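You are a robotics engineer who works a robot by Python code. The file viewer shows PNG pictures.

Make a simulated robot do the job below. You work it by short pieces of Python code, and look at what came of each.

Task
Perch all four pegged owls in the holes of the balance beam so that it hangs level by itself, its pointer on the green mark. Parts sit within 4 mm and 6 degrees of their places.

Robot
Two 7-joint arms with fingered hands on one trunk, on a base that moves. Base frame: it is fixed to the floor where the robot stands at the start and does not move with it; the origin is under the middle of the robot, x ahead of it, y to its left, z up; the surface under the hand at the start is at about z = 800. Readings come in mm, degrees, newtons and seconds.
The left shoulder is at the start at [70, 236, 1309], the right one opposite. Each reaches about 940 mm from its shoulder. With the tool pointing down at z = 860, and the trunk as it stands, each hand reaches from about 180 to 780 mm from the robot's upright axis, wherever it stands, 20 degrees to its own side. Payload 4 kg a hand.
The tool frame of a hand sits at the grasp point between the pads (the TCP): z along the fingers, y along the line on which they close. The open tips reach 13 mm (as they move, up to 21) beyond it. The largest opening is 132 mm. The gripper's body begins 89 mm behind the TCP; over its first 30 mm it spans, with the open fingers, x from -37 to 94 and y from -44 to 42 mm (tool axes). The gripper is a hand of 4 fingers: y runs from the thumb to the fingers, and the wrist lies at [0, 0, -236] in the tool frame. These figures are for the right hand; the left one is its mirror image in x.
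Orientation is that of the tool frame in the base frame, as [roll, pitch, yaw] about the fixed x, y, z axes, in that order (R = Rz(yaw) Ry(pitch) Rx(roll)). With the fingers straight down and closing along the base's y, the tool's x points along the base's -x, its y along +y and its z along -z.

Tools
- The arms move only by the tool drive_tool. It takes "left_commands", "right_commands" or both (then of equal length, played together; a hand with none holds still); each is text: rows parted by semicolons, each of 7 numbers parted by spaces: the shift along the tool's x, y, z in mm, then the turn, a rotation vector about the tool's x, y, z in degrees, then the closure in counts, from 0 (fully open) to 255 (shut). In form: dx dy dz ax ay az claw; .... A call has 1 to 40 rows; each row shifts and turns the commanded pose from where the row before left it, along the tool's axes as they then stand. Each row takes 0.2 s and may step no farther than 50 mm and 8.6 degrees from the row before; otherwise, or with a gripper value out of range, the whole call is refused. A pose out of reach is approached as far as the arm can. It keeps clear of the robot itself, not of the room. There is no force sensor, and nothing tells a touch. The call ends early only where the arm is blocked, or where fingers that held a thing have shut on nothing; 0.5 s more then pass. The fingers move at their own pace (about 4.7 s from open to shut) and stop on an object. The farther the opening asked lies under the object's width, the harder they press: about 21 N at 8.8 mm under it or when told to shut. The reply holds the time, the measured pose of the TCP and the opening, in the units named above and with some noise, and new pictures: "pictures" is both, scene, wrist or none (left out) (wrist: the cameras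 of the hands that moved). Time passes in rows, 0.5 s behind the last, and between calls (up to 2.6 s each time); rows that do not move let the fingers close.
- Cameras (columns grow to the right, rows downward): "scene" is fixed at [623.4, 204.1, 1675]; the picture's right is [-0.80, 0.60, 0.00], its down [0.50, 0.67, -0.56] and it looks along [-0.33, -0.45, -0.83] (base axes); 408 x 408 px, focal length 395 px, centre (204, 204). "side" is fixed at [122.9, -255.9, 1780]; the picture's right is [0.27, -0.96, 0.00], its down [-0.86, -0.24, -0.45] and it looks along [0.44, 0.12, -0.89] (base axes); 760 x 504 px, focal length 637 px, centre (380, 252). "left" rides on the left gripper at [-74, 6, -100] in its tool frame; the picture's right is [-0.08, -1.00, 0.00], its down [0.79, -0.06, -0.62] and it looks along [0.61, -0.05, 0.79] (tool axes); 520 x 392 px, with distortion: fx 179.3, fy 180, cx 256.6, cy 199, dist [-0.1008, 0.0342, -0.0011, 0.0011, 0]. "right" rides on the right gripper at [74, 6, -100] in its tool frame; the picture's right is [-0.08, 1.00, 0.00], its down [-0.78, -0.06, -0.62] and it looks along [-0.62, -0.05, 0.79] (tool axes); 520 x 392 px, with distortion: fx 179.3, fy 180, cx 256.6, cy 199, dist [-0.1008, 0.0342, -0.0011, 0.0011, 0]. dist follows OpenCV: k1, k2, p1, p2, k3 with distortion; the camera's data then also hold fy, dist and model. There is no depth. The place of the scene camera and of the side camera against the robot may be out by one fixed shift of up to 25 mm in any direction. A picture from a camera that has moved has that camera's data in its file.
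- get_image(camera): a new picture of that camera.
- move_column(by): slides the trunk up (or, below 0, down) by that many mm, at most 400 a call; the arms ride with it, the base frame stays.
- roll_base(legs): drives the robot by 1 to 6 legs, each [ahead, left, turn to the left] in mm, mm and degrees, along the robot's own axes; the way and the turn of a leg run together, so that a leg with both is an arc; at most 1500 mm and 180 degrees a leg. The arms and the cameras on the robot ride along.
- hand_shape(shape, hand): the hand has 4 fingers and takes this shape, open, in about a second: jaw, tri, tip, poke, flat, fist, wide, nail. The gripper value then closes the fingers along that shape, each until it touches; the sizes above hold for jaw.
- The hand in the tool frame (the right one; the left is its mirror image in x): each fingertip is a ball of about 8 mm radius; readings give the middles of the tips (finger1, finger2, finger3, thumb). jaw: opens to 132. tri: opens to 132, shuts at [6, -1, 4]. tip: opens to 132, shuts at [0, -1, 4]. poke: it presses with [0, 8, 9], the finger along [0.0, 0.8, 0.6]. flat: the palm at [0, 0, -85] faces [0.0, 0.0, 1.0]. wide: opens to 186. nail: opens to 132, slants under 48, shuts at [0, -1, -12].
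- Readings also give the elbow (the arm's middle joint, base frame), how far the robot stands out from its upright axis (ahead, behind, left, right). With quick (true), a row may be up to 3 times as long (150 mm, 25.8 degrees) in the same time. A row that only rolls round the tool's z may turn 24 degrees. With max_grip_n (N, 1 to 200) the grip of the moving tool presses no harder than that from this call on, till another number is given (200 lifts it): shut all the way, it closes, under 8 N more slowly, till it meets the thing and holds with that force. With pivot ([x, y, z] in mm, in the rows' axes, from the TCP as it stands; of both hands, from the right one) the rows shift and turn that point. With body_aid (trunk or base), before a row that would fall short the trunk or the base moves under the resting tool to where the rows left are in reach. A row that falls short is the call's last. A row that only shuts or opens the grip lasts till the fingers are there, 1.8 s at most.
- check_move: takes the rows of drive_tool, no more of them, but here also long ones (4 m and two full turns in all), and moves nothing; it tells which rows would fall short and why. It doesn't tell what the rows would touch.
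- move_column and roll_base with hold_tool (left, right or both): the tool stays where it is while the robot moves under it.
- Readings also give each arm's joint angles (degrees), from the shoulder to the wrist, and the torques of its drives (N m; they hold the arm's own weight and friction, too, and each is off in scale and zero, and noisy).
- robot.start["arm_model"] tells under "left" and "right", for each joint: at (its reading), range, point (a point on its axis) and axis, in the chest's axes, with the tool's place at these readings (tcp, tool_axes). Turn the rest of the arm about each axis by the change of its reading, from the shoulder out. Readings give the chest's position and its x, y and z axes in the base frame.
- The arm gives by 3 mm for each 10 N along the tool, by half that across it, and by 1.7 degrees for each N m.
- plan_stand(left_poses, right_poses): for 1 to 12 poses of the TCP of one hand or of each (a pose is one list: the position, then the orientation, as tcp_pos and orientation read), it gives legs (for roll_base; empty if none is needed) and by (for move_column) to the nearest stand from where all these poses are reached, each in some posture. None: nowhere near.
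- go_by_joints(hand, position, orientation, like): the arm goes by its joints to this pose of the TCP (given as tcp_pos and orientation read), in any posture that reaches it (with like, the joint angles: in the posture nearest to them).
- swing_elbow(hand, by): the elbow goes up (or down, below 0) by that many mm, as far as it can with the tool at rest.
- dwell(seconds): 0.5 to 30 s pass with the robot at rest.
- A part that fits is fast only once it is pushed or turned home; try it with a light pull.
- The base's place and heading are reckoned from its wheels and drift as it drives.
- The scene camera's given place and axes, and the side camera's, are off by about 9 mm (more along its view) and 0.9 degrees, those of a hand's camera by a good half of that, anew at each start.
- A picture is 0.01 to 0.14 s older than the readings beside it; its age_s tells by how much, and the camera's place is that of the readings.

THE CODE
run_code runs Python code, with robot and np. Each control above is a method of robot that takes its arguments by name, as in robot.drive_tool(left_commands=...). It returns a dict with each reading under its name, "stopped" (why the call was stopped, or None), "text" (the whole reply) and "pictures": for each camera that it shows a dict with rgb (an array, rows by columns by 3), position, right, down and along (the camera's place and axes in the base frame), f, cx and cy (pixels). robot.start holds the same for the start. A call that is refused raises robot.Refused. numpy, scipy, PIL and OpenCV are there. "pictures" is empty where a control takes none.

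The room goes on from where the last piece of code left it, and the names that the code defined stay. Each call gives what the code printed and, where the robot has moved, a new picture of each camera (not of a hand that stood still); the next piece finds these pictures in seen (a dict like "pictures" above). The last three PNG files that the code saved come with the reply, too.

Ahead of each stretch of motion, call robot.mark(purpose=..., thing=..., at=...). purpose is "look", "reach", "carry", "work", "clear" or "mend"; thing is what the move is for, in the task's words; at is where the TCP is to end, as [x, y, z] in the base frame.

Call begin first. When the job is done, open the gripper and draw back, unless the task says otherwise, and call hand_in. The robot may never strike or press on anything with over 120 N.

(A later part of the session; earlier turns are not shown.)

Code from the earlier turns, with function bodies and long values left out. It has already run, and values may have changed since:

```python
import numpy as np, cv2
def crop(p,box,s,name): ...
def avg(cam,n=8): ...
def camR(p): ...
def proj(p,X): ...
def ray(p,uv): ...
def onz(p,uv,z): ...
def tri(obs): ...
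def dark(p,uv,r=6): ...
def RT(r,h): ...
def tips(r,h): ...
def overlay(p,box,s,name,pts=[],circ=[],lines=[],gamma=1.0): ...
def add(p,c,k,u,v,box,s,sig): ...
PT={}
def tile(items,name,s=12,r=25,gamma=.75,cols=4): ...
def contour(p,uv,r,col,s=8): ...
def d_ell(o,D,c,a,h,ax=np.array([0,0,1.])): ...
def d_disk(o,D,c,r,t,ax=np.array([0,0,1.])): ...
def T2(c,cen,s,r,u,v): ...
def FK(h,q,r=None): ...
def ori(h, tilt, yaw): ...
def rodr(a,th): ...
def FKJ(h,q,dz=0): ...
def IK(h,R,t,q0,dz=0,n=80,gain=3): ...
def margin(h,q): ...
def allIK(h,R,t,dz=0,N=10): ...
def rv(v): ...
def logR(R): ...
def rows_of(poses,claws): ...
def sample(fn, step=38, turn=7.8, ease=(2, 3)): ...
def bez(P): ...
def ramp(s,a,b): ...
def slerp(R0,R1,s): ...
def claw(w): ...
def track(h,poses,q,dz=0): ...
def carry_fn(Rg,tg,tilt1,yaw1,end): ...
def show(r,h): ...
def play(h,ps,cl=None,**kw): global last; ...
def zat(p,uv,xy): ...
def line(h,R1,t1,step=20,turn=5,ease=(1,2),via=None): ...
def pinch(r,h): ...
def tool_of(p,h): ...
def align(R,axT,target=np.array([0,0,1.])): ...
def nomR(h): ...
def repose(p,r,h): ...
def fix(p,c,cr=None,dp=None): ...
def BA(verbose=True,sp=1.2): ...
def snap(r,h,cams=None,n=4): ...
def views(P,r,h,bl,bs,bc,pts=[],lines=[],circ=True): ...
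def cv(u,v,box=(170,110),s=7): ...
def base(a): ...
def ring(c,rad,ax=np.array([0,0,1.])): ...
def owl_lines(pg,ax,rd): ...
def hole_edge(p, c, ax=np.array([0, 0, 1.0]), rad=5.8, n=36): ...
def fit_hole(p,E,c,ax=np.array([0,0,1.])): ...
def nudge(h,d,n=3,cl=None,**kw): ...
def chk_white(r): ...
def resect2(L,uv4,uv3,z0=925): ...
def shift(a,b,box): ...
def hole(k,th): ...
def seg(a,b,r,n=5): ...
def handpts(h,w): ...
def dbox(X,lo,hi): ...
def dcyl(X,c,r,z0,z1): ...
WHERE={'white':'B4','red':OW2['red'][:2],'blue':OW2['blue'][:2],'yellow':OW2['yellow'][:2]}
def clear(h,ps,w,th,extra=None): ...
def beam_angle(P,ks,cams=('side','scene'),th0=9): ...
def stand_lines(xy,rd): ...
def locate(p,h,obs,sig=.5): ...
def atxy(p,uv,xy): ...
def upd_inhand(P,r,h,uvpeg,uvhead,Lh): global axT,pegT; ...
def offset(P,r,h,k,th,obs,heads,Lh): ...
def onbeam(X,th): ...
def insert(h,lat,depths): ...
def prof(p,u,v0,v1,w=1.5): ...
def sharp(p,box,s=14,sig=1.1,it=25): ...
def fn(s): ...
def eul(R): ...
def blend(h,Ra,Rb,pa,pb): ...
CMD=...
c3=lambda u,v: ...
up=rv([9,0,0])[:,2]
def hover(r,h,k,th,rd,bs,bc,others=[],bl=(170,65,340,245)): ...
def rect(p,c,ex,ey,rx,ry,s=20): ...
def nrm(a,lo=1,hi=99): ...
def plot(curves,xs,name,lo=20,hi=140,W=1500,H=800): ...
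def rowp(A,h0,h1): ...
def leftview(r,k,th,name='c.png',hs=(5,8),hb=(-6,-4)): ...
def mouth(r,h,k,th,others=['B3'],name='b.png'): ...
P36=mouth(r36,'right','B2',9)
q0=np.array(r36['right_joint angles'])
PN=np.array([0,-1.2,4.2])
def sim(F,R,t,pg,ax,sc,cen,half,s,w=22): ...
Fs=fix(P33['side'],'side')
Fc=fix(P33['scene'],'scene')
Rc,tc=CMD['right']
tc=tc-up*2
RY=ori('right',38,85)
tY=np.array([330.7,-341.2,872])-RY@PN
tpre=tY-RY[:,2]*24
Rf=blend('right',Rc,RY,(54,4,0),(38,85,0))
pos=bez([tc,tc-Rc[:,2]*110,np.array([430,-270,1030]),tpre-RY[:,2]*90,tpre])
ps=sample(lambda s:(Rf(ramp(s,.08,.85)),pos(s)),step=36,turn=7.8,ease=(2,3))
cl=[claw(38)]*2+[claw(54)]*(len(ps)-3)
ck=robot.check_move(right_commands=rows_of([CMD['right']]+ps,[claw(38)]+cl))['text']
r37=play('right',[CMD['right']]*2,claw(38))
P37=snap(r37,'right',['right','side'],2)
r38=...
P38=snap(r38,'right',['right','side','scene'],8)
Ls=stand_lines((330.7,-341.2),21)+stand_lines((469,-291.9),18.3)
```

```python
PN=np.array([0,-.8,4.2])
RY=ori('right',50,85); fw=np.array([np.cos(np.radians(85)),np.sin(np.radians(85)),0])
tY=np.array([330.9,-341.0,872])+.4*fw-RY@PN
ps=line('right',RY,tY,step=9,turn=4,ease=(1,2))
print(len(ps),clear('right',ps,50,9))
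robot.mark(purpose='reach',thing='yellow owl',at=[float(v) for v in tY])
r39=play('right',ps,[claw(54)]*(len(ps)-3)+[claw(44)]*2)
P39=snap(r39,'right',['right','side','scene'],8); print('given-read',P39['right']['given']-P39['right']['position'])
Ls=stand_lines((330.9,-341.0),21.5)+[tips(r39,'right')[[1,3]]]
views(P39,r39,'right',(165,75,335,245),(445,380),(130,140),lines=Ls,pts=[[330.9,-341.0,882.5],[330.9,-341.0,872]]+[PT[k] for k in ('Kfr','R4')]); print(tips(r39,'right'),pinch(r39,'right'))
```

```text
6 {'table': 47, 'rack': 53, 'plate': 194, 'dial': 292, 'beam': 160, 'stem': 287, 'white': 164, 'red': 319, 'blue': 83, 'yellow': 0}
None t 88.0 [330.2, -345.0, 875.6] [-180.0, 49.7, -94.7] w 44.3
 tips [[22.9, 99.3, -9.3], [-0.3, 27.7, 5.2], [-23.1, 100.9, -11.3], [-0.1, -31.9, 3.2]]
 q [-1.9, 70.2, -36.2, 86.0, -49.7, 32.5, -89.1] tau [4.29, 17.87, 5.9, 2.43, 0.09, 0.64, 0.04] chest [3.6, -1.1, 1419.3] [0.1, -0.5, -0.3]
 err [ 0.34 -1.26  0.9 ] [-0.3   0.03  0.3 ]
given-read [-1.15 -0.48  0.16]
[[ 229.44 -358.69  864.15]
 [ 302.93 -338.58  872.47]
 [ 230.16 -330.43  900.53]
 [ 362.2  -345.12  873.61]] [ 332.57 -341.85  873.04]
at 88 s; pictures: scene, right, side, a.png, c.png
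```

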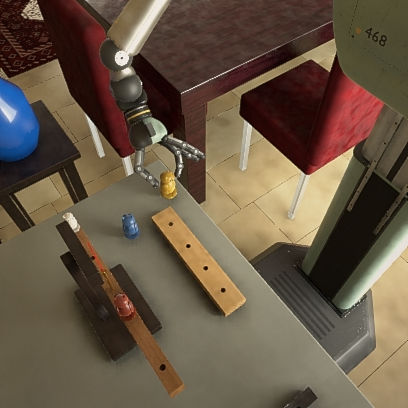

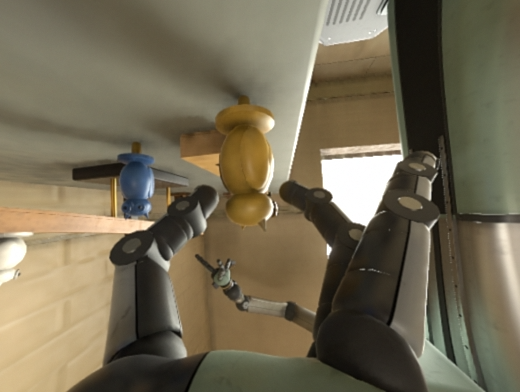

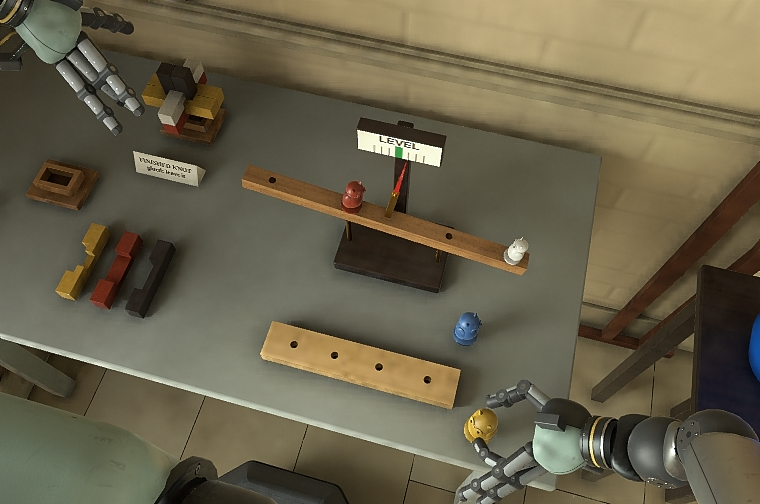

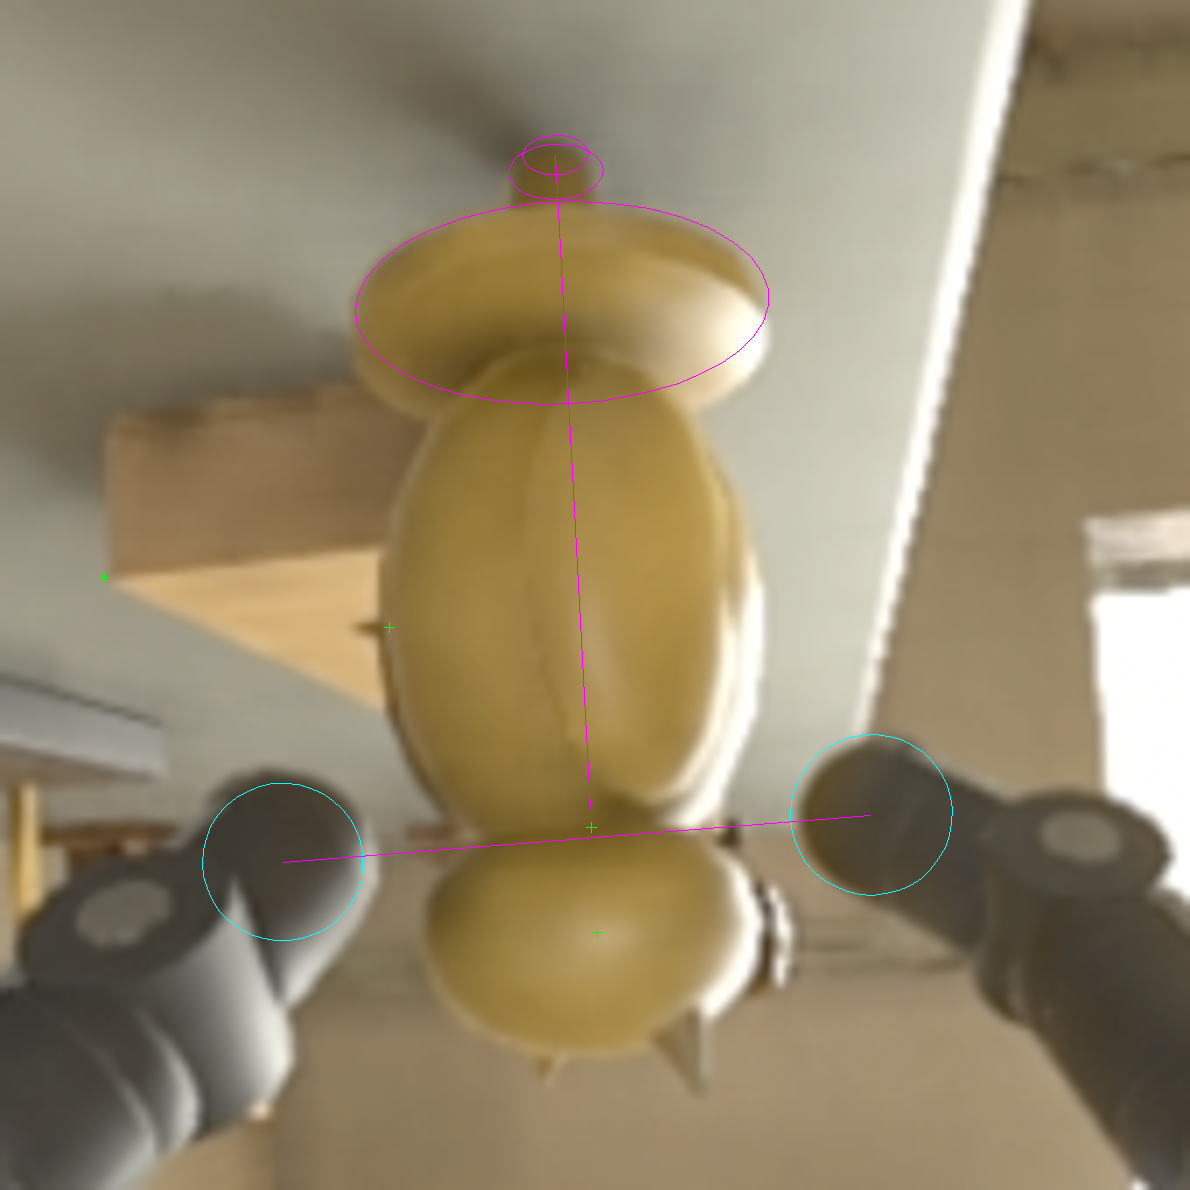

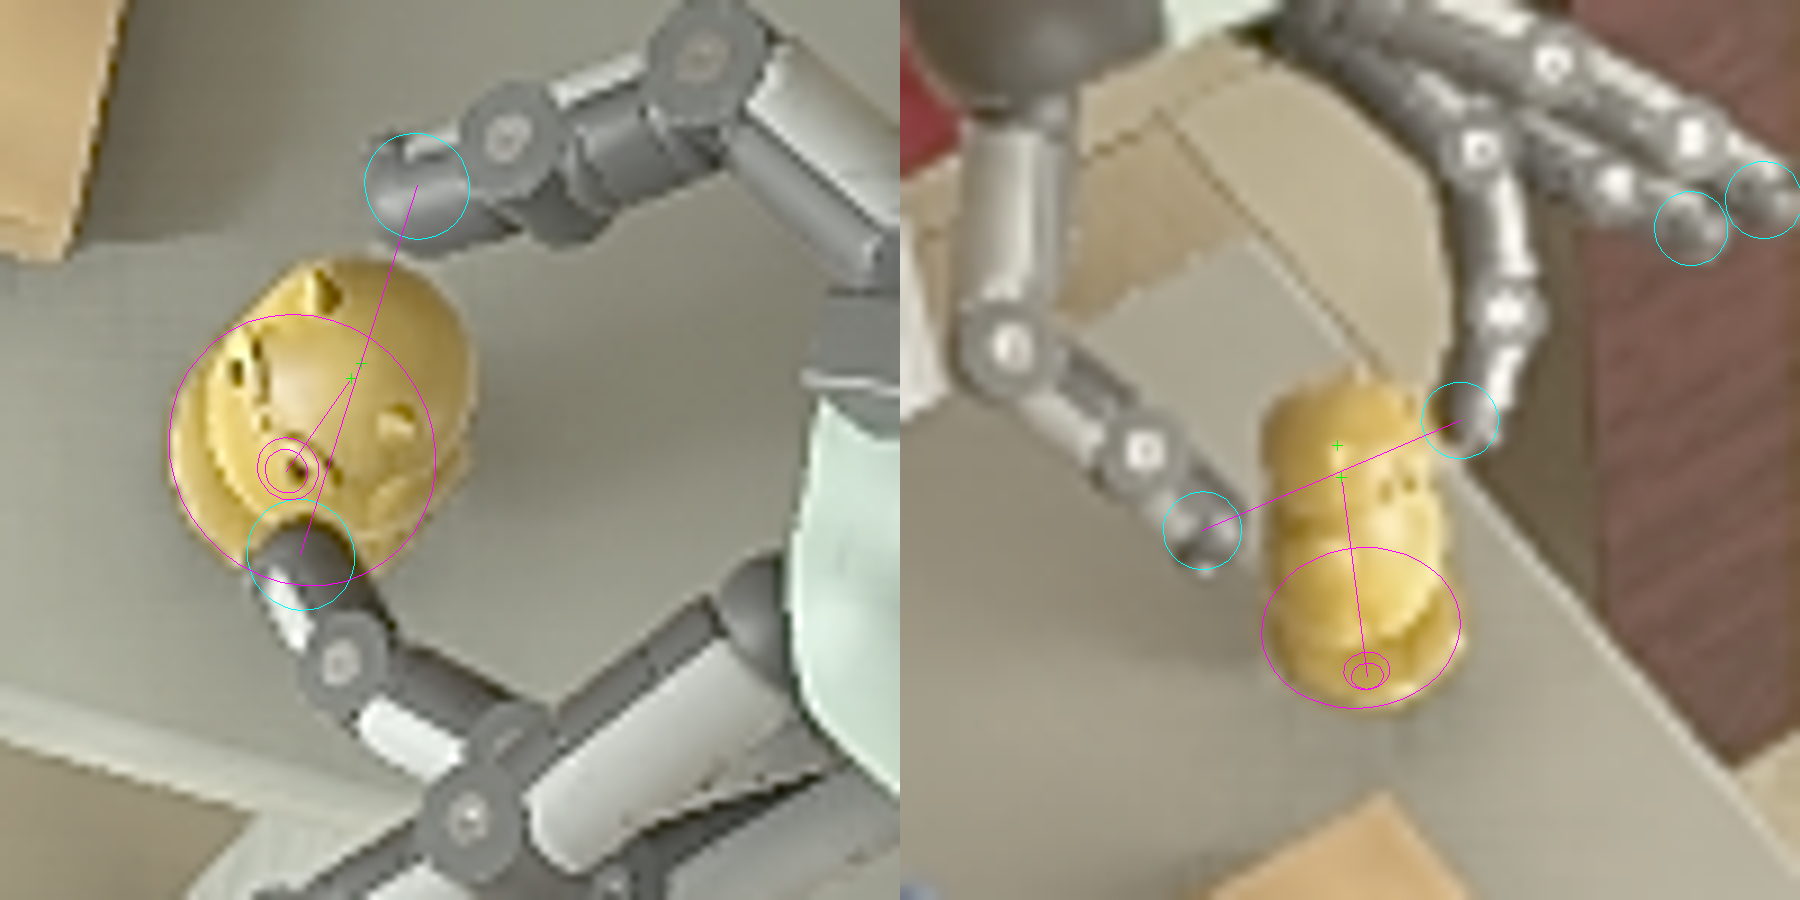

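```python
Ra,ta=CMD['right']; tb=ta+fw*1.8+np.array([0,0,-.6])
r40=play('right',[(Ra,ta),(Ra,tb),(Ra,tb),(Ra,tb)],[claw(40),255,255],max_grip_n=7)
P40=snap(r40,'right',['right','side','scene'],8); print('given-read',P40['right']['given']-P40['right']['position'])
Ls=stand_lines((330.9,-341.0),21.5)+[tips(r40,'right')[[1,3]]]
views(P40,r40,'right',(165,75,335,245),(445,380),(130,140),lines=Ls,pts=[[330.9,-341.0,882.5],[330.9,-341.0,872]]+[PT[k] for k in ('Kfr','R4')]); print(tips(r40,'right'),pinch(r40,'right'))
```

```text
None t 90.1 [330.8, -342.9, 873.5] [179.9, 49.7, -94.8] w 23.6
 tips [[23.0, 91.1, -3.0], [-0.3, 17.9, 5.3], [-23.2, 90.8, -3.3], [0.0, -23.4, 3.1]]
 q [-1.7, 69.9, -36.4, 86.1, -49.8, 32.1, -88.9] tau [4.98, 17.52, 5.76, 1.95, 0.04, 0.64, -0.03] chest [3.5, -1.1, 1419.3] [0.1, -0.5, -0.3]
 err [ 0.79 -0.96 -0.6 ] [-0.29  0.09  0.28]
given-read [-0.01  1.61  0.45]
[[ 238.58 -352.5   858.  ]
 [ 313.31 -337.2   870.32]
 [ 241.36 -322.98  893.43]
 [ 354.31 -342.47  871.47]] [ 333.81 -339.84  870.89]
at 90 s; pictures: scene, right, side, a.png, c.png
```

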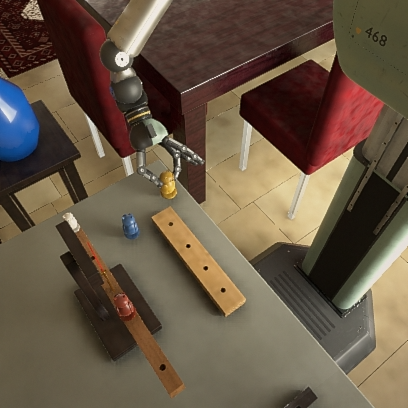

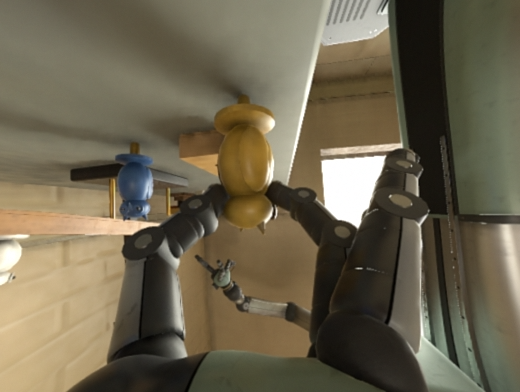

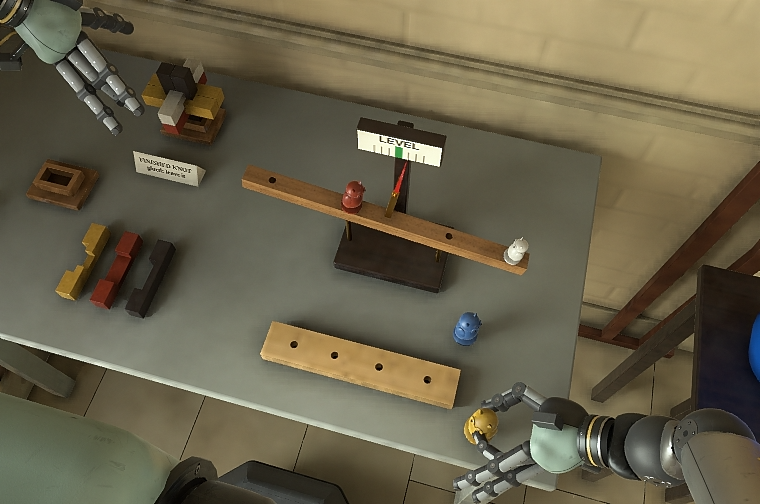

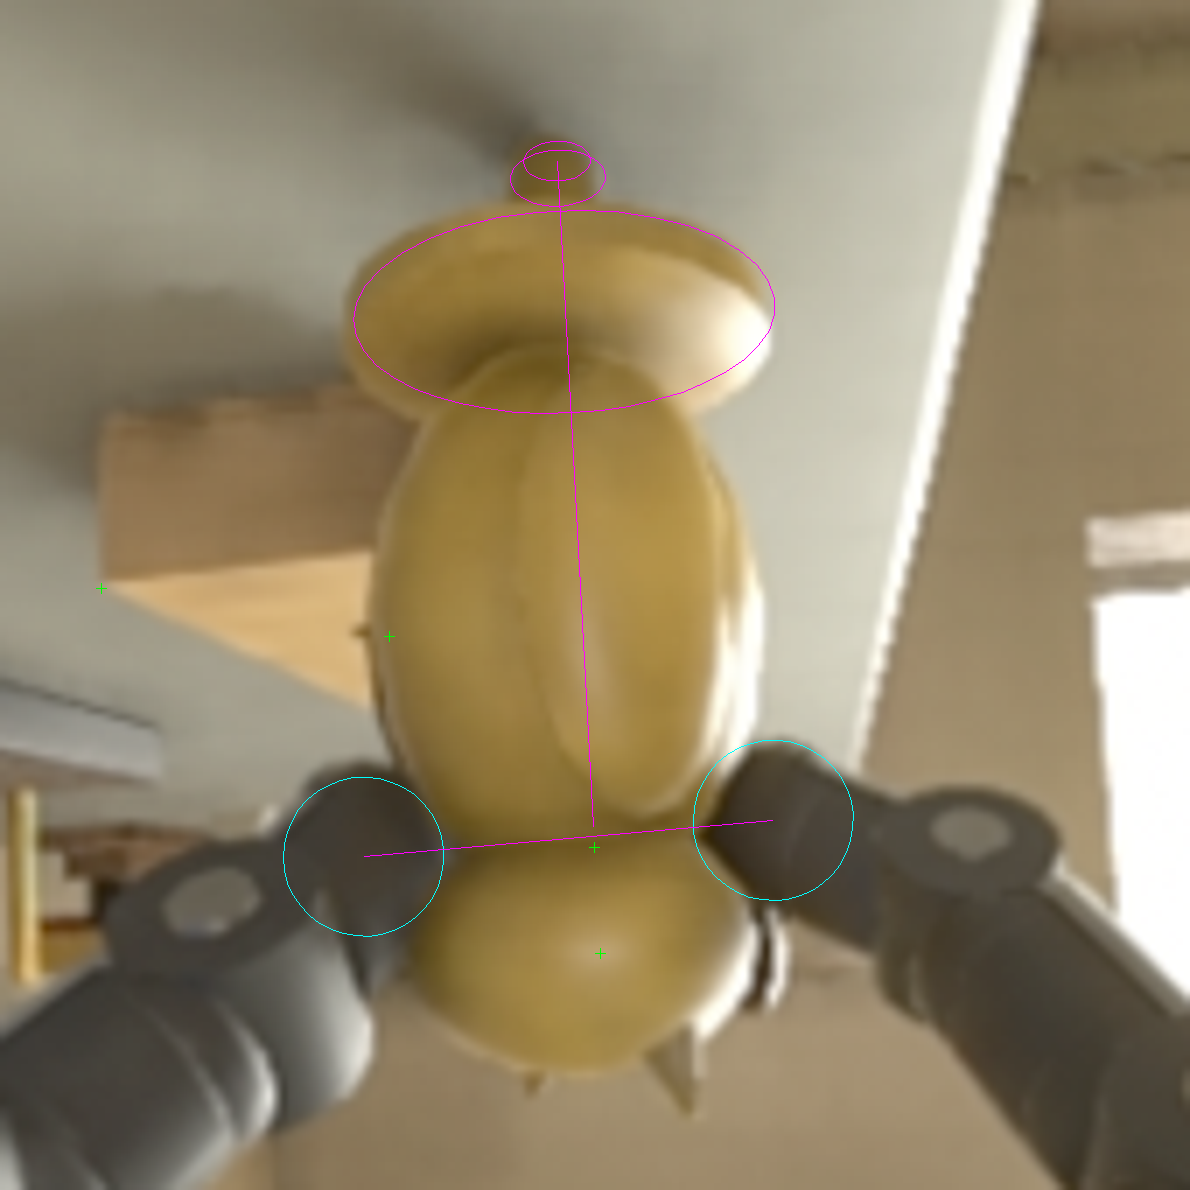

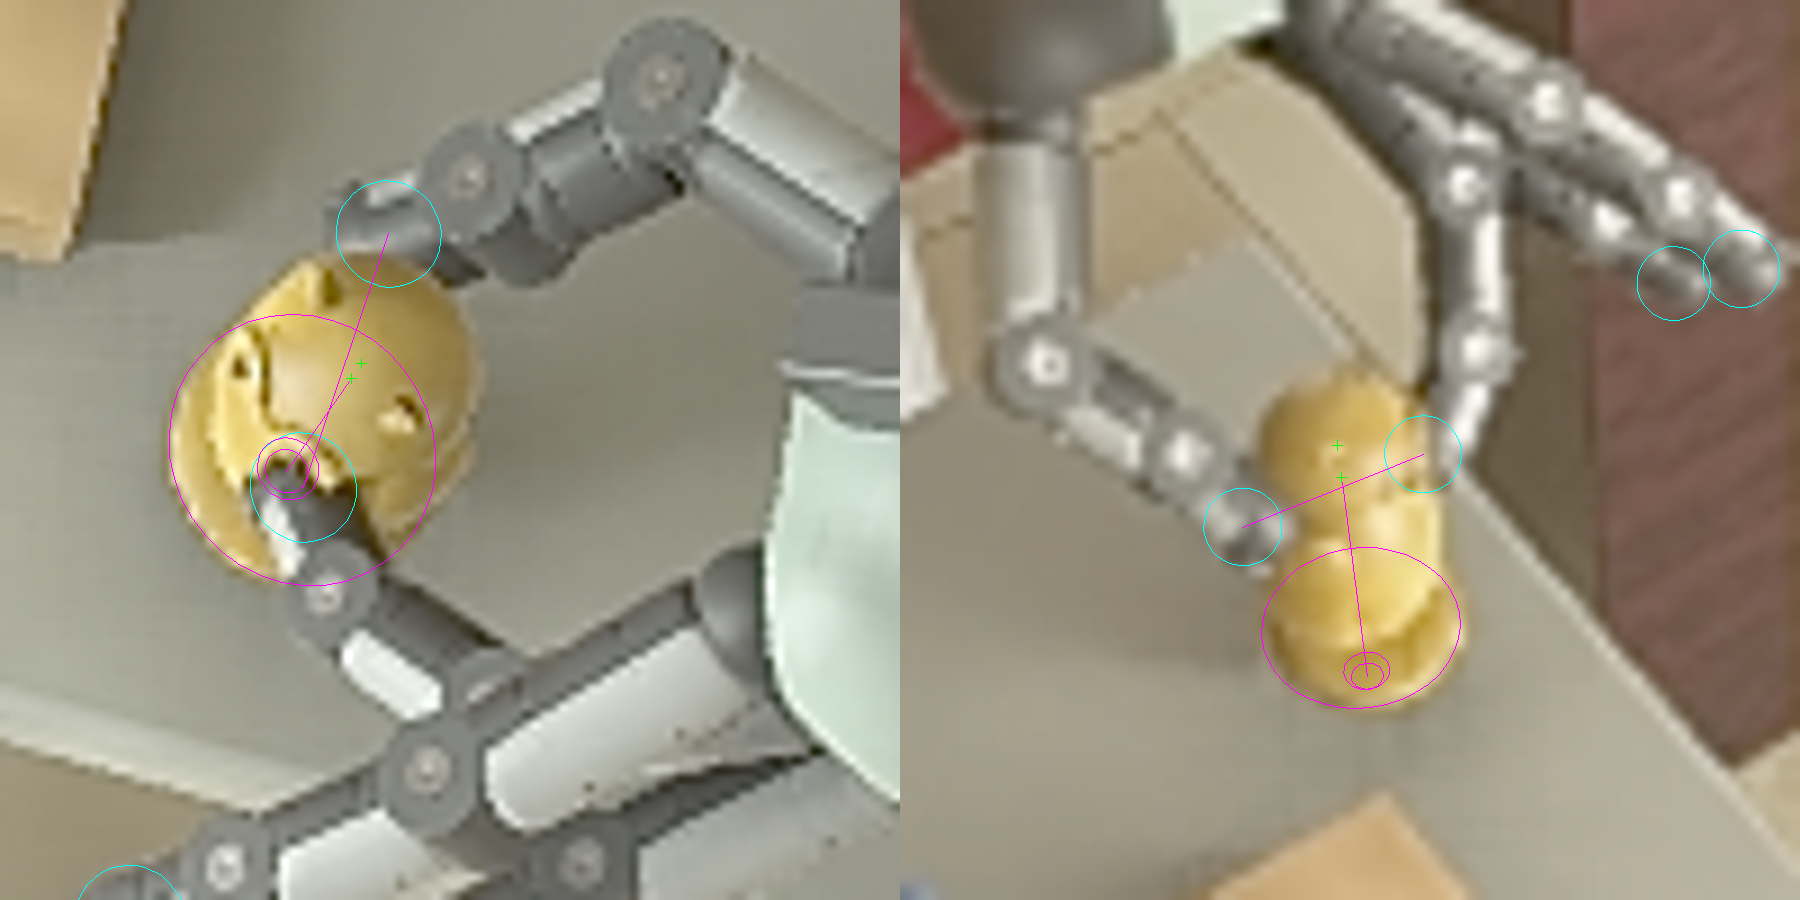

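```python
R,t=RT(r40,'right'); pegT=R.T@(np.array([330.9,-341.0,800])-(t+np.array([-.5,.3,.9]))); axT=R.T@np.array([.012,-.005,1]); axT/=np.linalg.norm(axT); print(pegT,axT)
RP=align(rv([9,0,0])@ori('right',50,75),axT,up); tP=hole('B3',9)-18*up-RP@pegT
robot.mark(purpose='carry',thing='yellow owl',at=[float(v) for v in tP])
WHERE['yellow']=None
Ra,ta=CMD['right']
r41=play('right',[(Ra,ta+np.array([0,0,z])) for z in (0,.5,1.5,3.5,7,12,19)],255)
P41=snap(r41,'right',['right','side','scene'],8); R,t=RT(r41,'right')
views(P41,r41,'right',(165,75,335,245),(445,380),(130,140),lines=owl_lines(t+R@pegT,R@axT,21.5),pts=[t+R@(pegT+82.5*axT)])
for nm,bx in (('disk',(216,106,276,132)),('head',(232,200,272,226)),('body',(222,135,272,185))): print(nm,shift(P40['right'],P41['right'],bx))
```

```text
[55.68 -0.55 49.37] [-0.76 -0.01 -0.65]
None t 91.8 [331.4, -341.7, 894.0] [179.9, 49.6, -94.8] w 24.0
 tips [[23.3, 79.1, 3.6], [0.8, 17.1, 4.2], [-22.0, 77.6, 3.9], [0.3, -21.8, 2.8]]
 q [-4.0, 72.8, -34.3, 90.0, -48.2, 32.4, -85.9] tau [4.58, 17.69, 6.31, 2.56, 0.21, 1.25, 0.0] chest [3.6, -1.2, 1419.3] [0.1, -0.5, -0.3]
 err [1.39 0.24 0.9 ] [-0.39  0.1   0.28]
disk (array([-3.1, -1.8]), 0.9806462526321411)
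head (array([ 1. , -1.8]), 0.9814390540122986)
body (array([-1. , -1.2]), 0.9741020798683167)
at 92 s; pictures: scene, right, side, a.png, c.png
```

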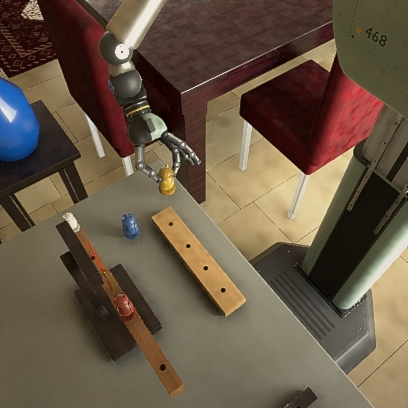

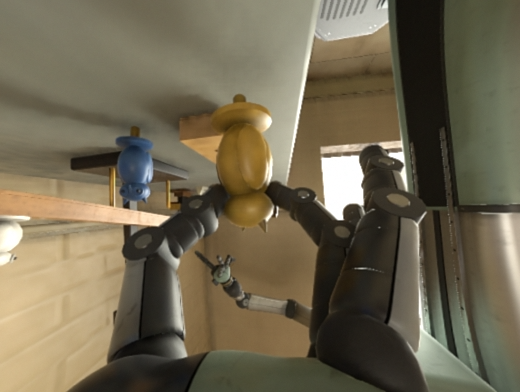

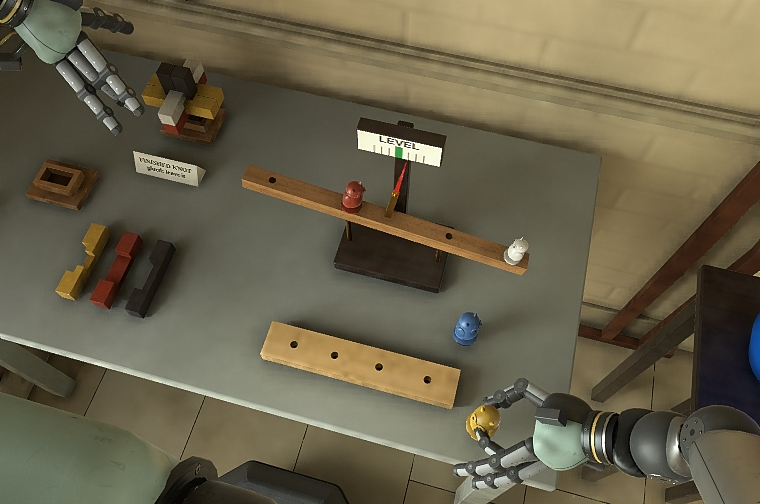

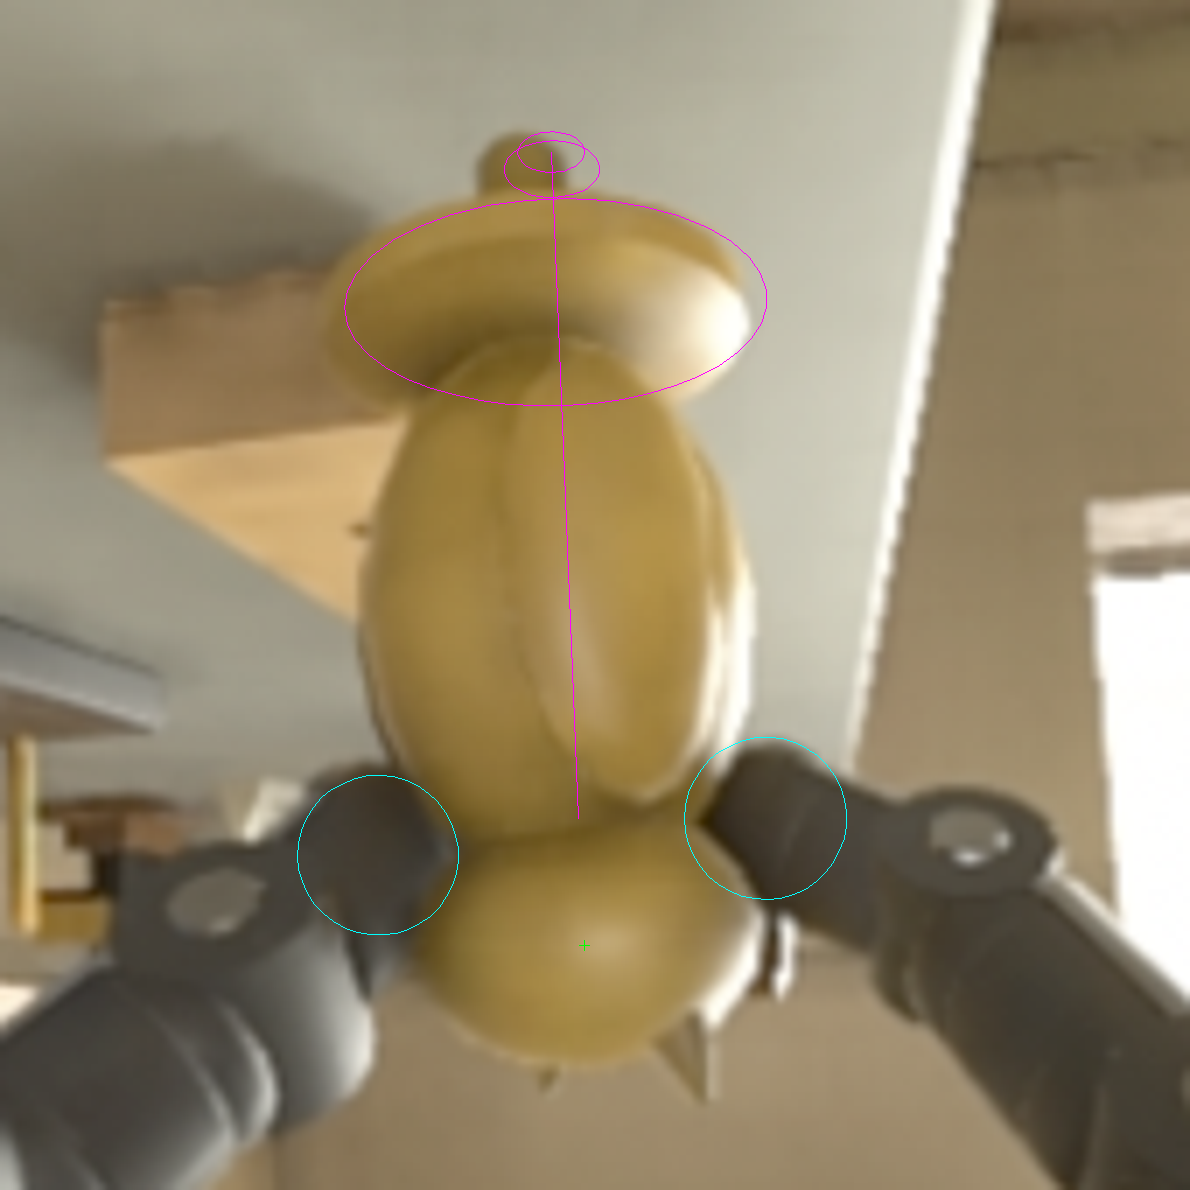

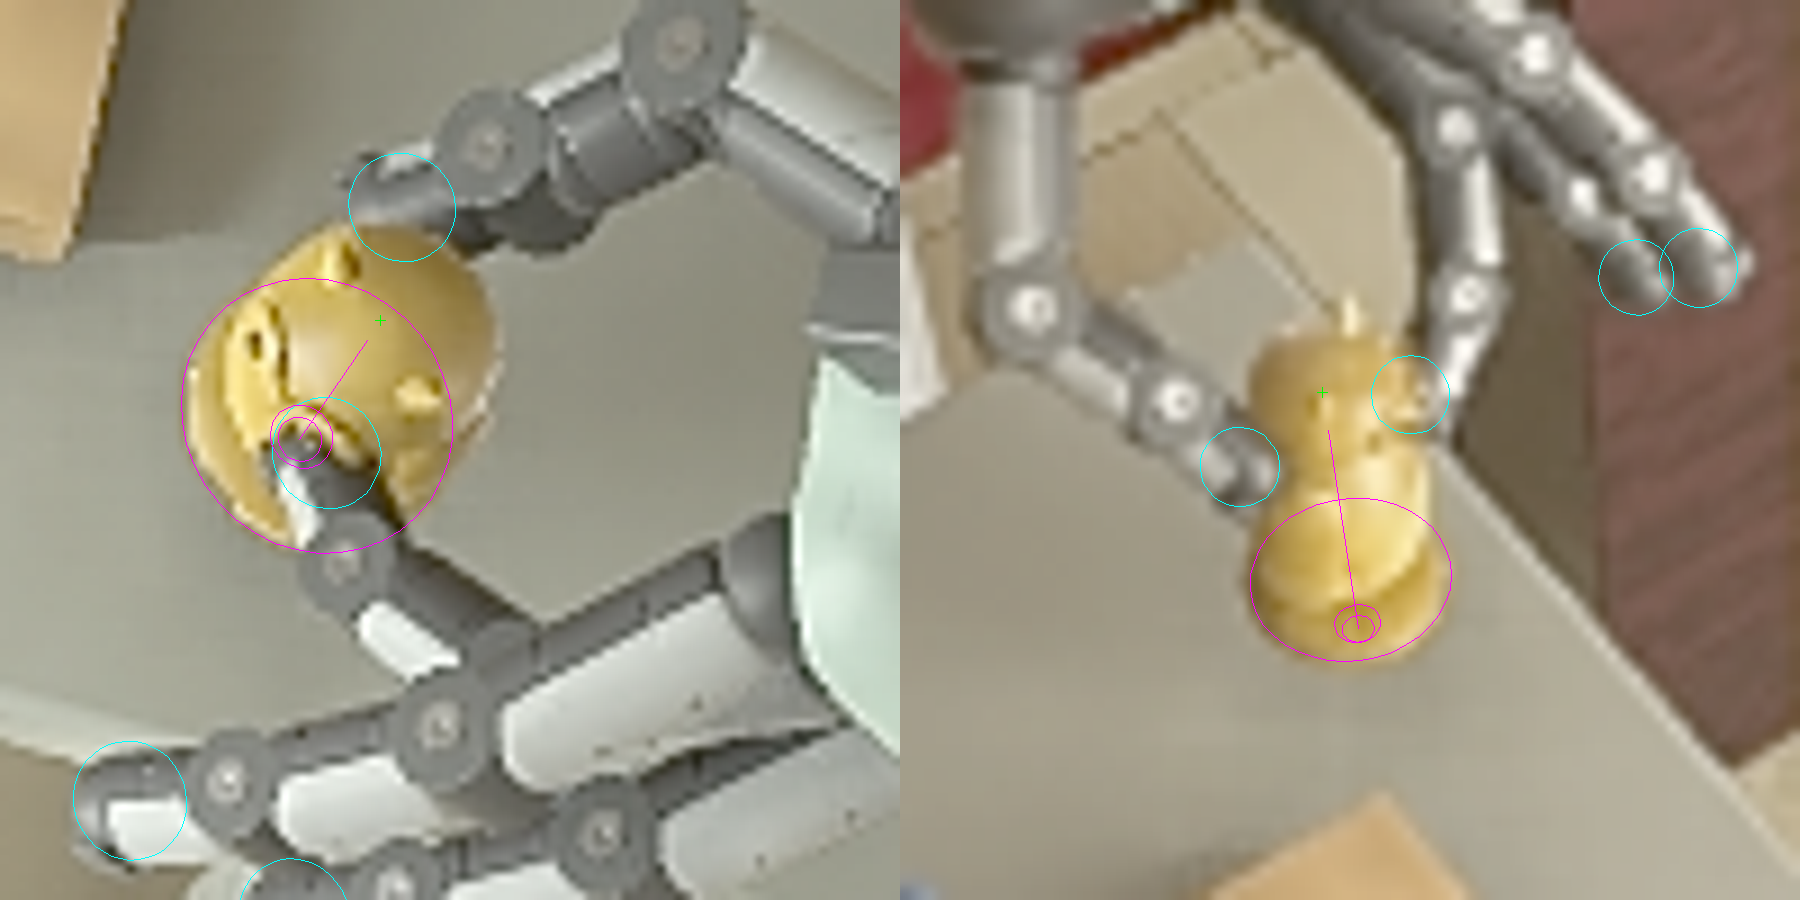

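```python
pegT=pegT-1.3*axT+R.T@fw*.6
upd_inhand(P41,r41,'right',cv(521,149,(165,75)),cv(590,935,(165,75)),82.5)
RP=align(rv([9,0,0])@ori('right',50,73),axT,up); tH=hole('B3',9)+10*up-RP@pegT; tP=tH-28*up
Ra,ta=CMD['right']
pos=bez([ta,ta+[0,5,110],np.array([440,-270,1040]),tH+up*55+[-25,0,0],tH])
ps=sample(lambda s:(slerp(Ra,RP,ramp(s,.15,.85)),pos(s)),step=22,turn=3,ease=(3,4))
owlpts=np.array([np.r_[pegT+axT*k,rr] for k,rr in ((4,5),(21,22),(48,21))])
print(len(ps),clear('right',ps[:-3],24,9,owlpts),clear('right',[(RP,tH),(RP,tP)],50,9))
print(np.array([p[1]+p[0]@pegT for p in ps]).round())
print(robot.check_move(right_commands=rows_of(ps+[(RP,tP)],255))['text'])
print(track('right',ps+[(RP,tP)],np.array(r41['right_joint angles'])).round()[::3])
```

```text
in hand [56.2  -3.79 50.37] [-0.76  0.03 -0.65]
21 {'table': 17, 'rack': 27, 'plate': 119, 'dial': 66, 'beam': 28, 'stem': 73, 'white': 64, 'red': 120, 'blue': 52} {'table': 135, 'rack': 139, 'plate': 131, 'dial': 87, 'beam': 44, 'stem': 77, 'white': 24, 'red': 119, 'blue': 69}
[[ 334. -340.  818.]
 [ 334. -340.  823.]
 [ 335. -339.  833.]
 [ 338. -336.  849.]
 [ 344. -332.  868.]
 [ 354. -325.  886.]
 [ 367. -318.  901.]
 [ 381. -309.  914.]
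 [ 397. -301.  925.]
 [ 415. -292.  934.]
 [ 433. -284.  942.]
 [ 452. -276.  947.]
 [ 471. -269.  951.]
 [ 491. -262.  954.]
 [ 511. -255.  954.]
 [ 531. -248.  952.]
 [ 551. -243.  946.]
 [ 565. -239.  939.]
 [ 574. -237.  930.]
 [ 579. -235.  924.]
 [ 581. -235.  920.]]
every row is in reach
right fingertips at the last pose, as now bent (base frame): [[500.0, -229.0, 952.0], [565.0, -235.0, 966.0], [511.0, -207.0, 991.0], [601.0, -248.0, 964.0]]
[[ -2.  73. -36.  89. -48.  33. -86.   0.  36.]
 [ -2.  78. -37.  95. -43.  34. -80.   0.  41.]
 [  1.  82. -36. 102. -42.  34. -70.   0.  42.]
 [ 10.  78. -35. 101. -48.  33. -64.   0.  36.]
 [ 23.  70. -40.  95. -53.  31. -61.   0.  31.]
 [ 35.  63. -48.  86. -54.  31. -59.   0.  30.]
 [ 44.  56. -58.  74. -53.  34. -60.   0.  31.]
 [ 46.  52. -65.  67. -49.  37. -62.   0.  35.]]
at 92 s; pictures: scene, side
```

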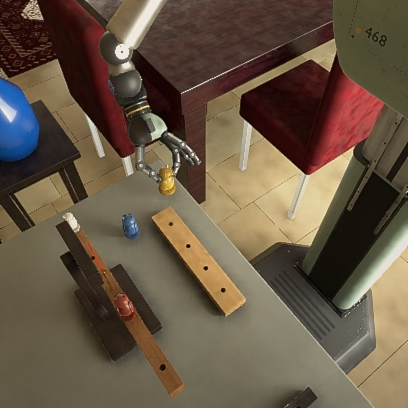

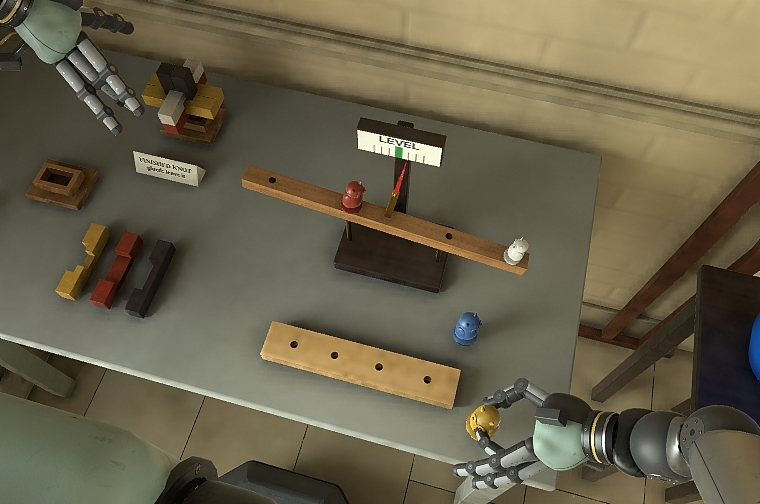

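```python
robot.mark(purpose='carry',thing='yellow owl',at=[float(v) for v in tP])
r42=play('right',ps,255)
us=proj(Fs,hole('B3',9))[0].astype(int); uc=proj(Fc,hole('B3',9))[0].astype(int)
BS=(us[0]-40,us[1]-60); BC=(uc[0]-42,uc[1]-50); print(BS,BC)
P42=hover(r42,'right','B3',9,21.5,BS,BC,['B1','B2'],bl=(165,75,335,245))
for nm,bx in (('disk',(216,106,270,130)),('head',(232,200,272,226)),('body',(222,135,272,185))): print(nm,shift(P41['right'],P42['right'],bx))
```

```text
None t 96.1 [580.1, -246.8, 994.6] [171.5, 57.9, -113.8] w 23.9
 tips [[23.3, 79.1, 3.6], [0.8, 17.1, 4.2], [-22.0, 77.6, 3.9], [0.3, -21.8, 2.8]]
 q [36.6, 49.9, -40.7, 68.9, -65.7, 26.5, -69.5] tau [11.48, 11.43, 7.43, 4.79, 0.77, 1.15, 0.06] chest [5.5, 0.9, 1418.9] [0.1, -0.5, -0.3]
 err [0.55 1.35 0.34] [-0.11 -0.07 -0.07]
(np.int64(409), np.int64(176)) (np.int64(50), np.int64(208))
given-read [ 0.59  0.29 -0.24]
peg [ 581.89 -233.59  920.22] hole [ 581.23 -233.23  910.03]
boxes (np.int64(209), np.int64(69)) (np.int64(139), np.int64(162))
disk (array([ 1.3, -4.4]), 0.794617235660553)
head (array([-0.6, -0.5]), 0.9063175320625305)
body (array([-3.1,  2.5]), 0.8567503094673157)
at 96 s; pictures: scene, right, side, a.png, c.png, b.png
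```

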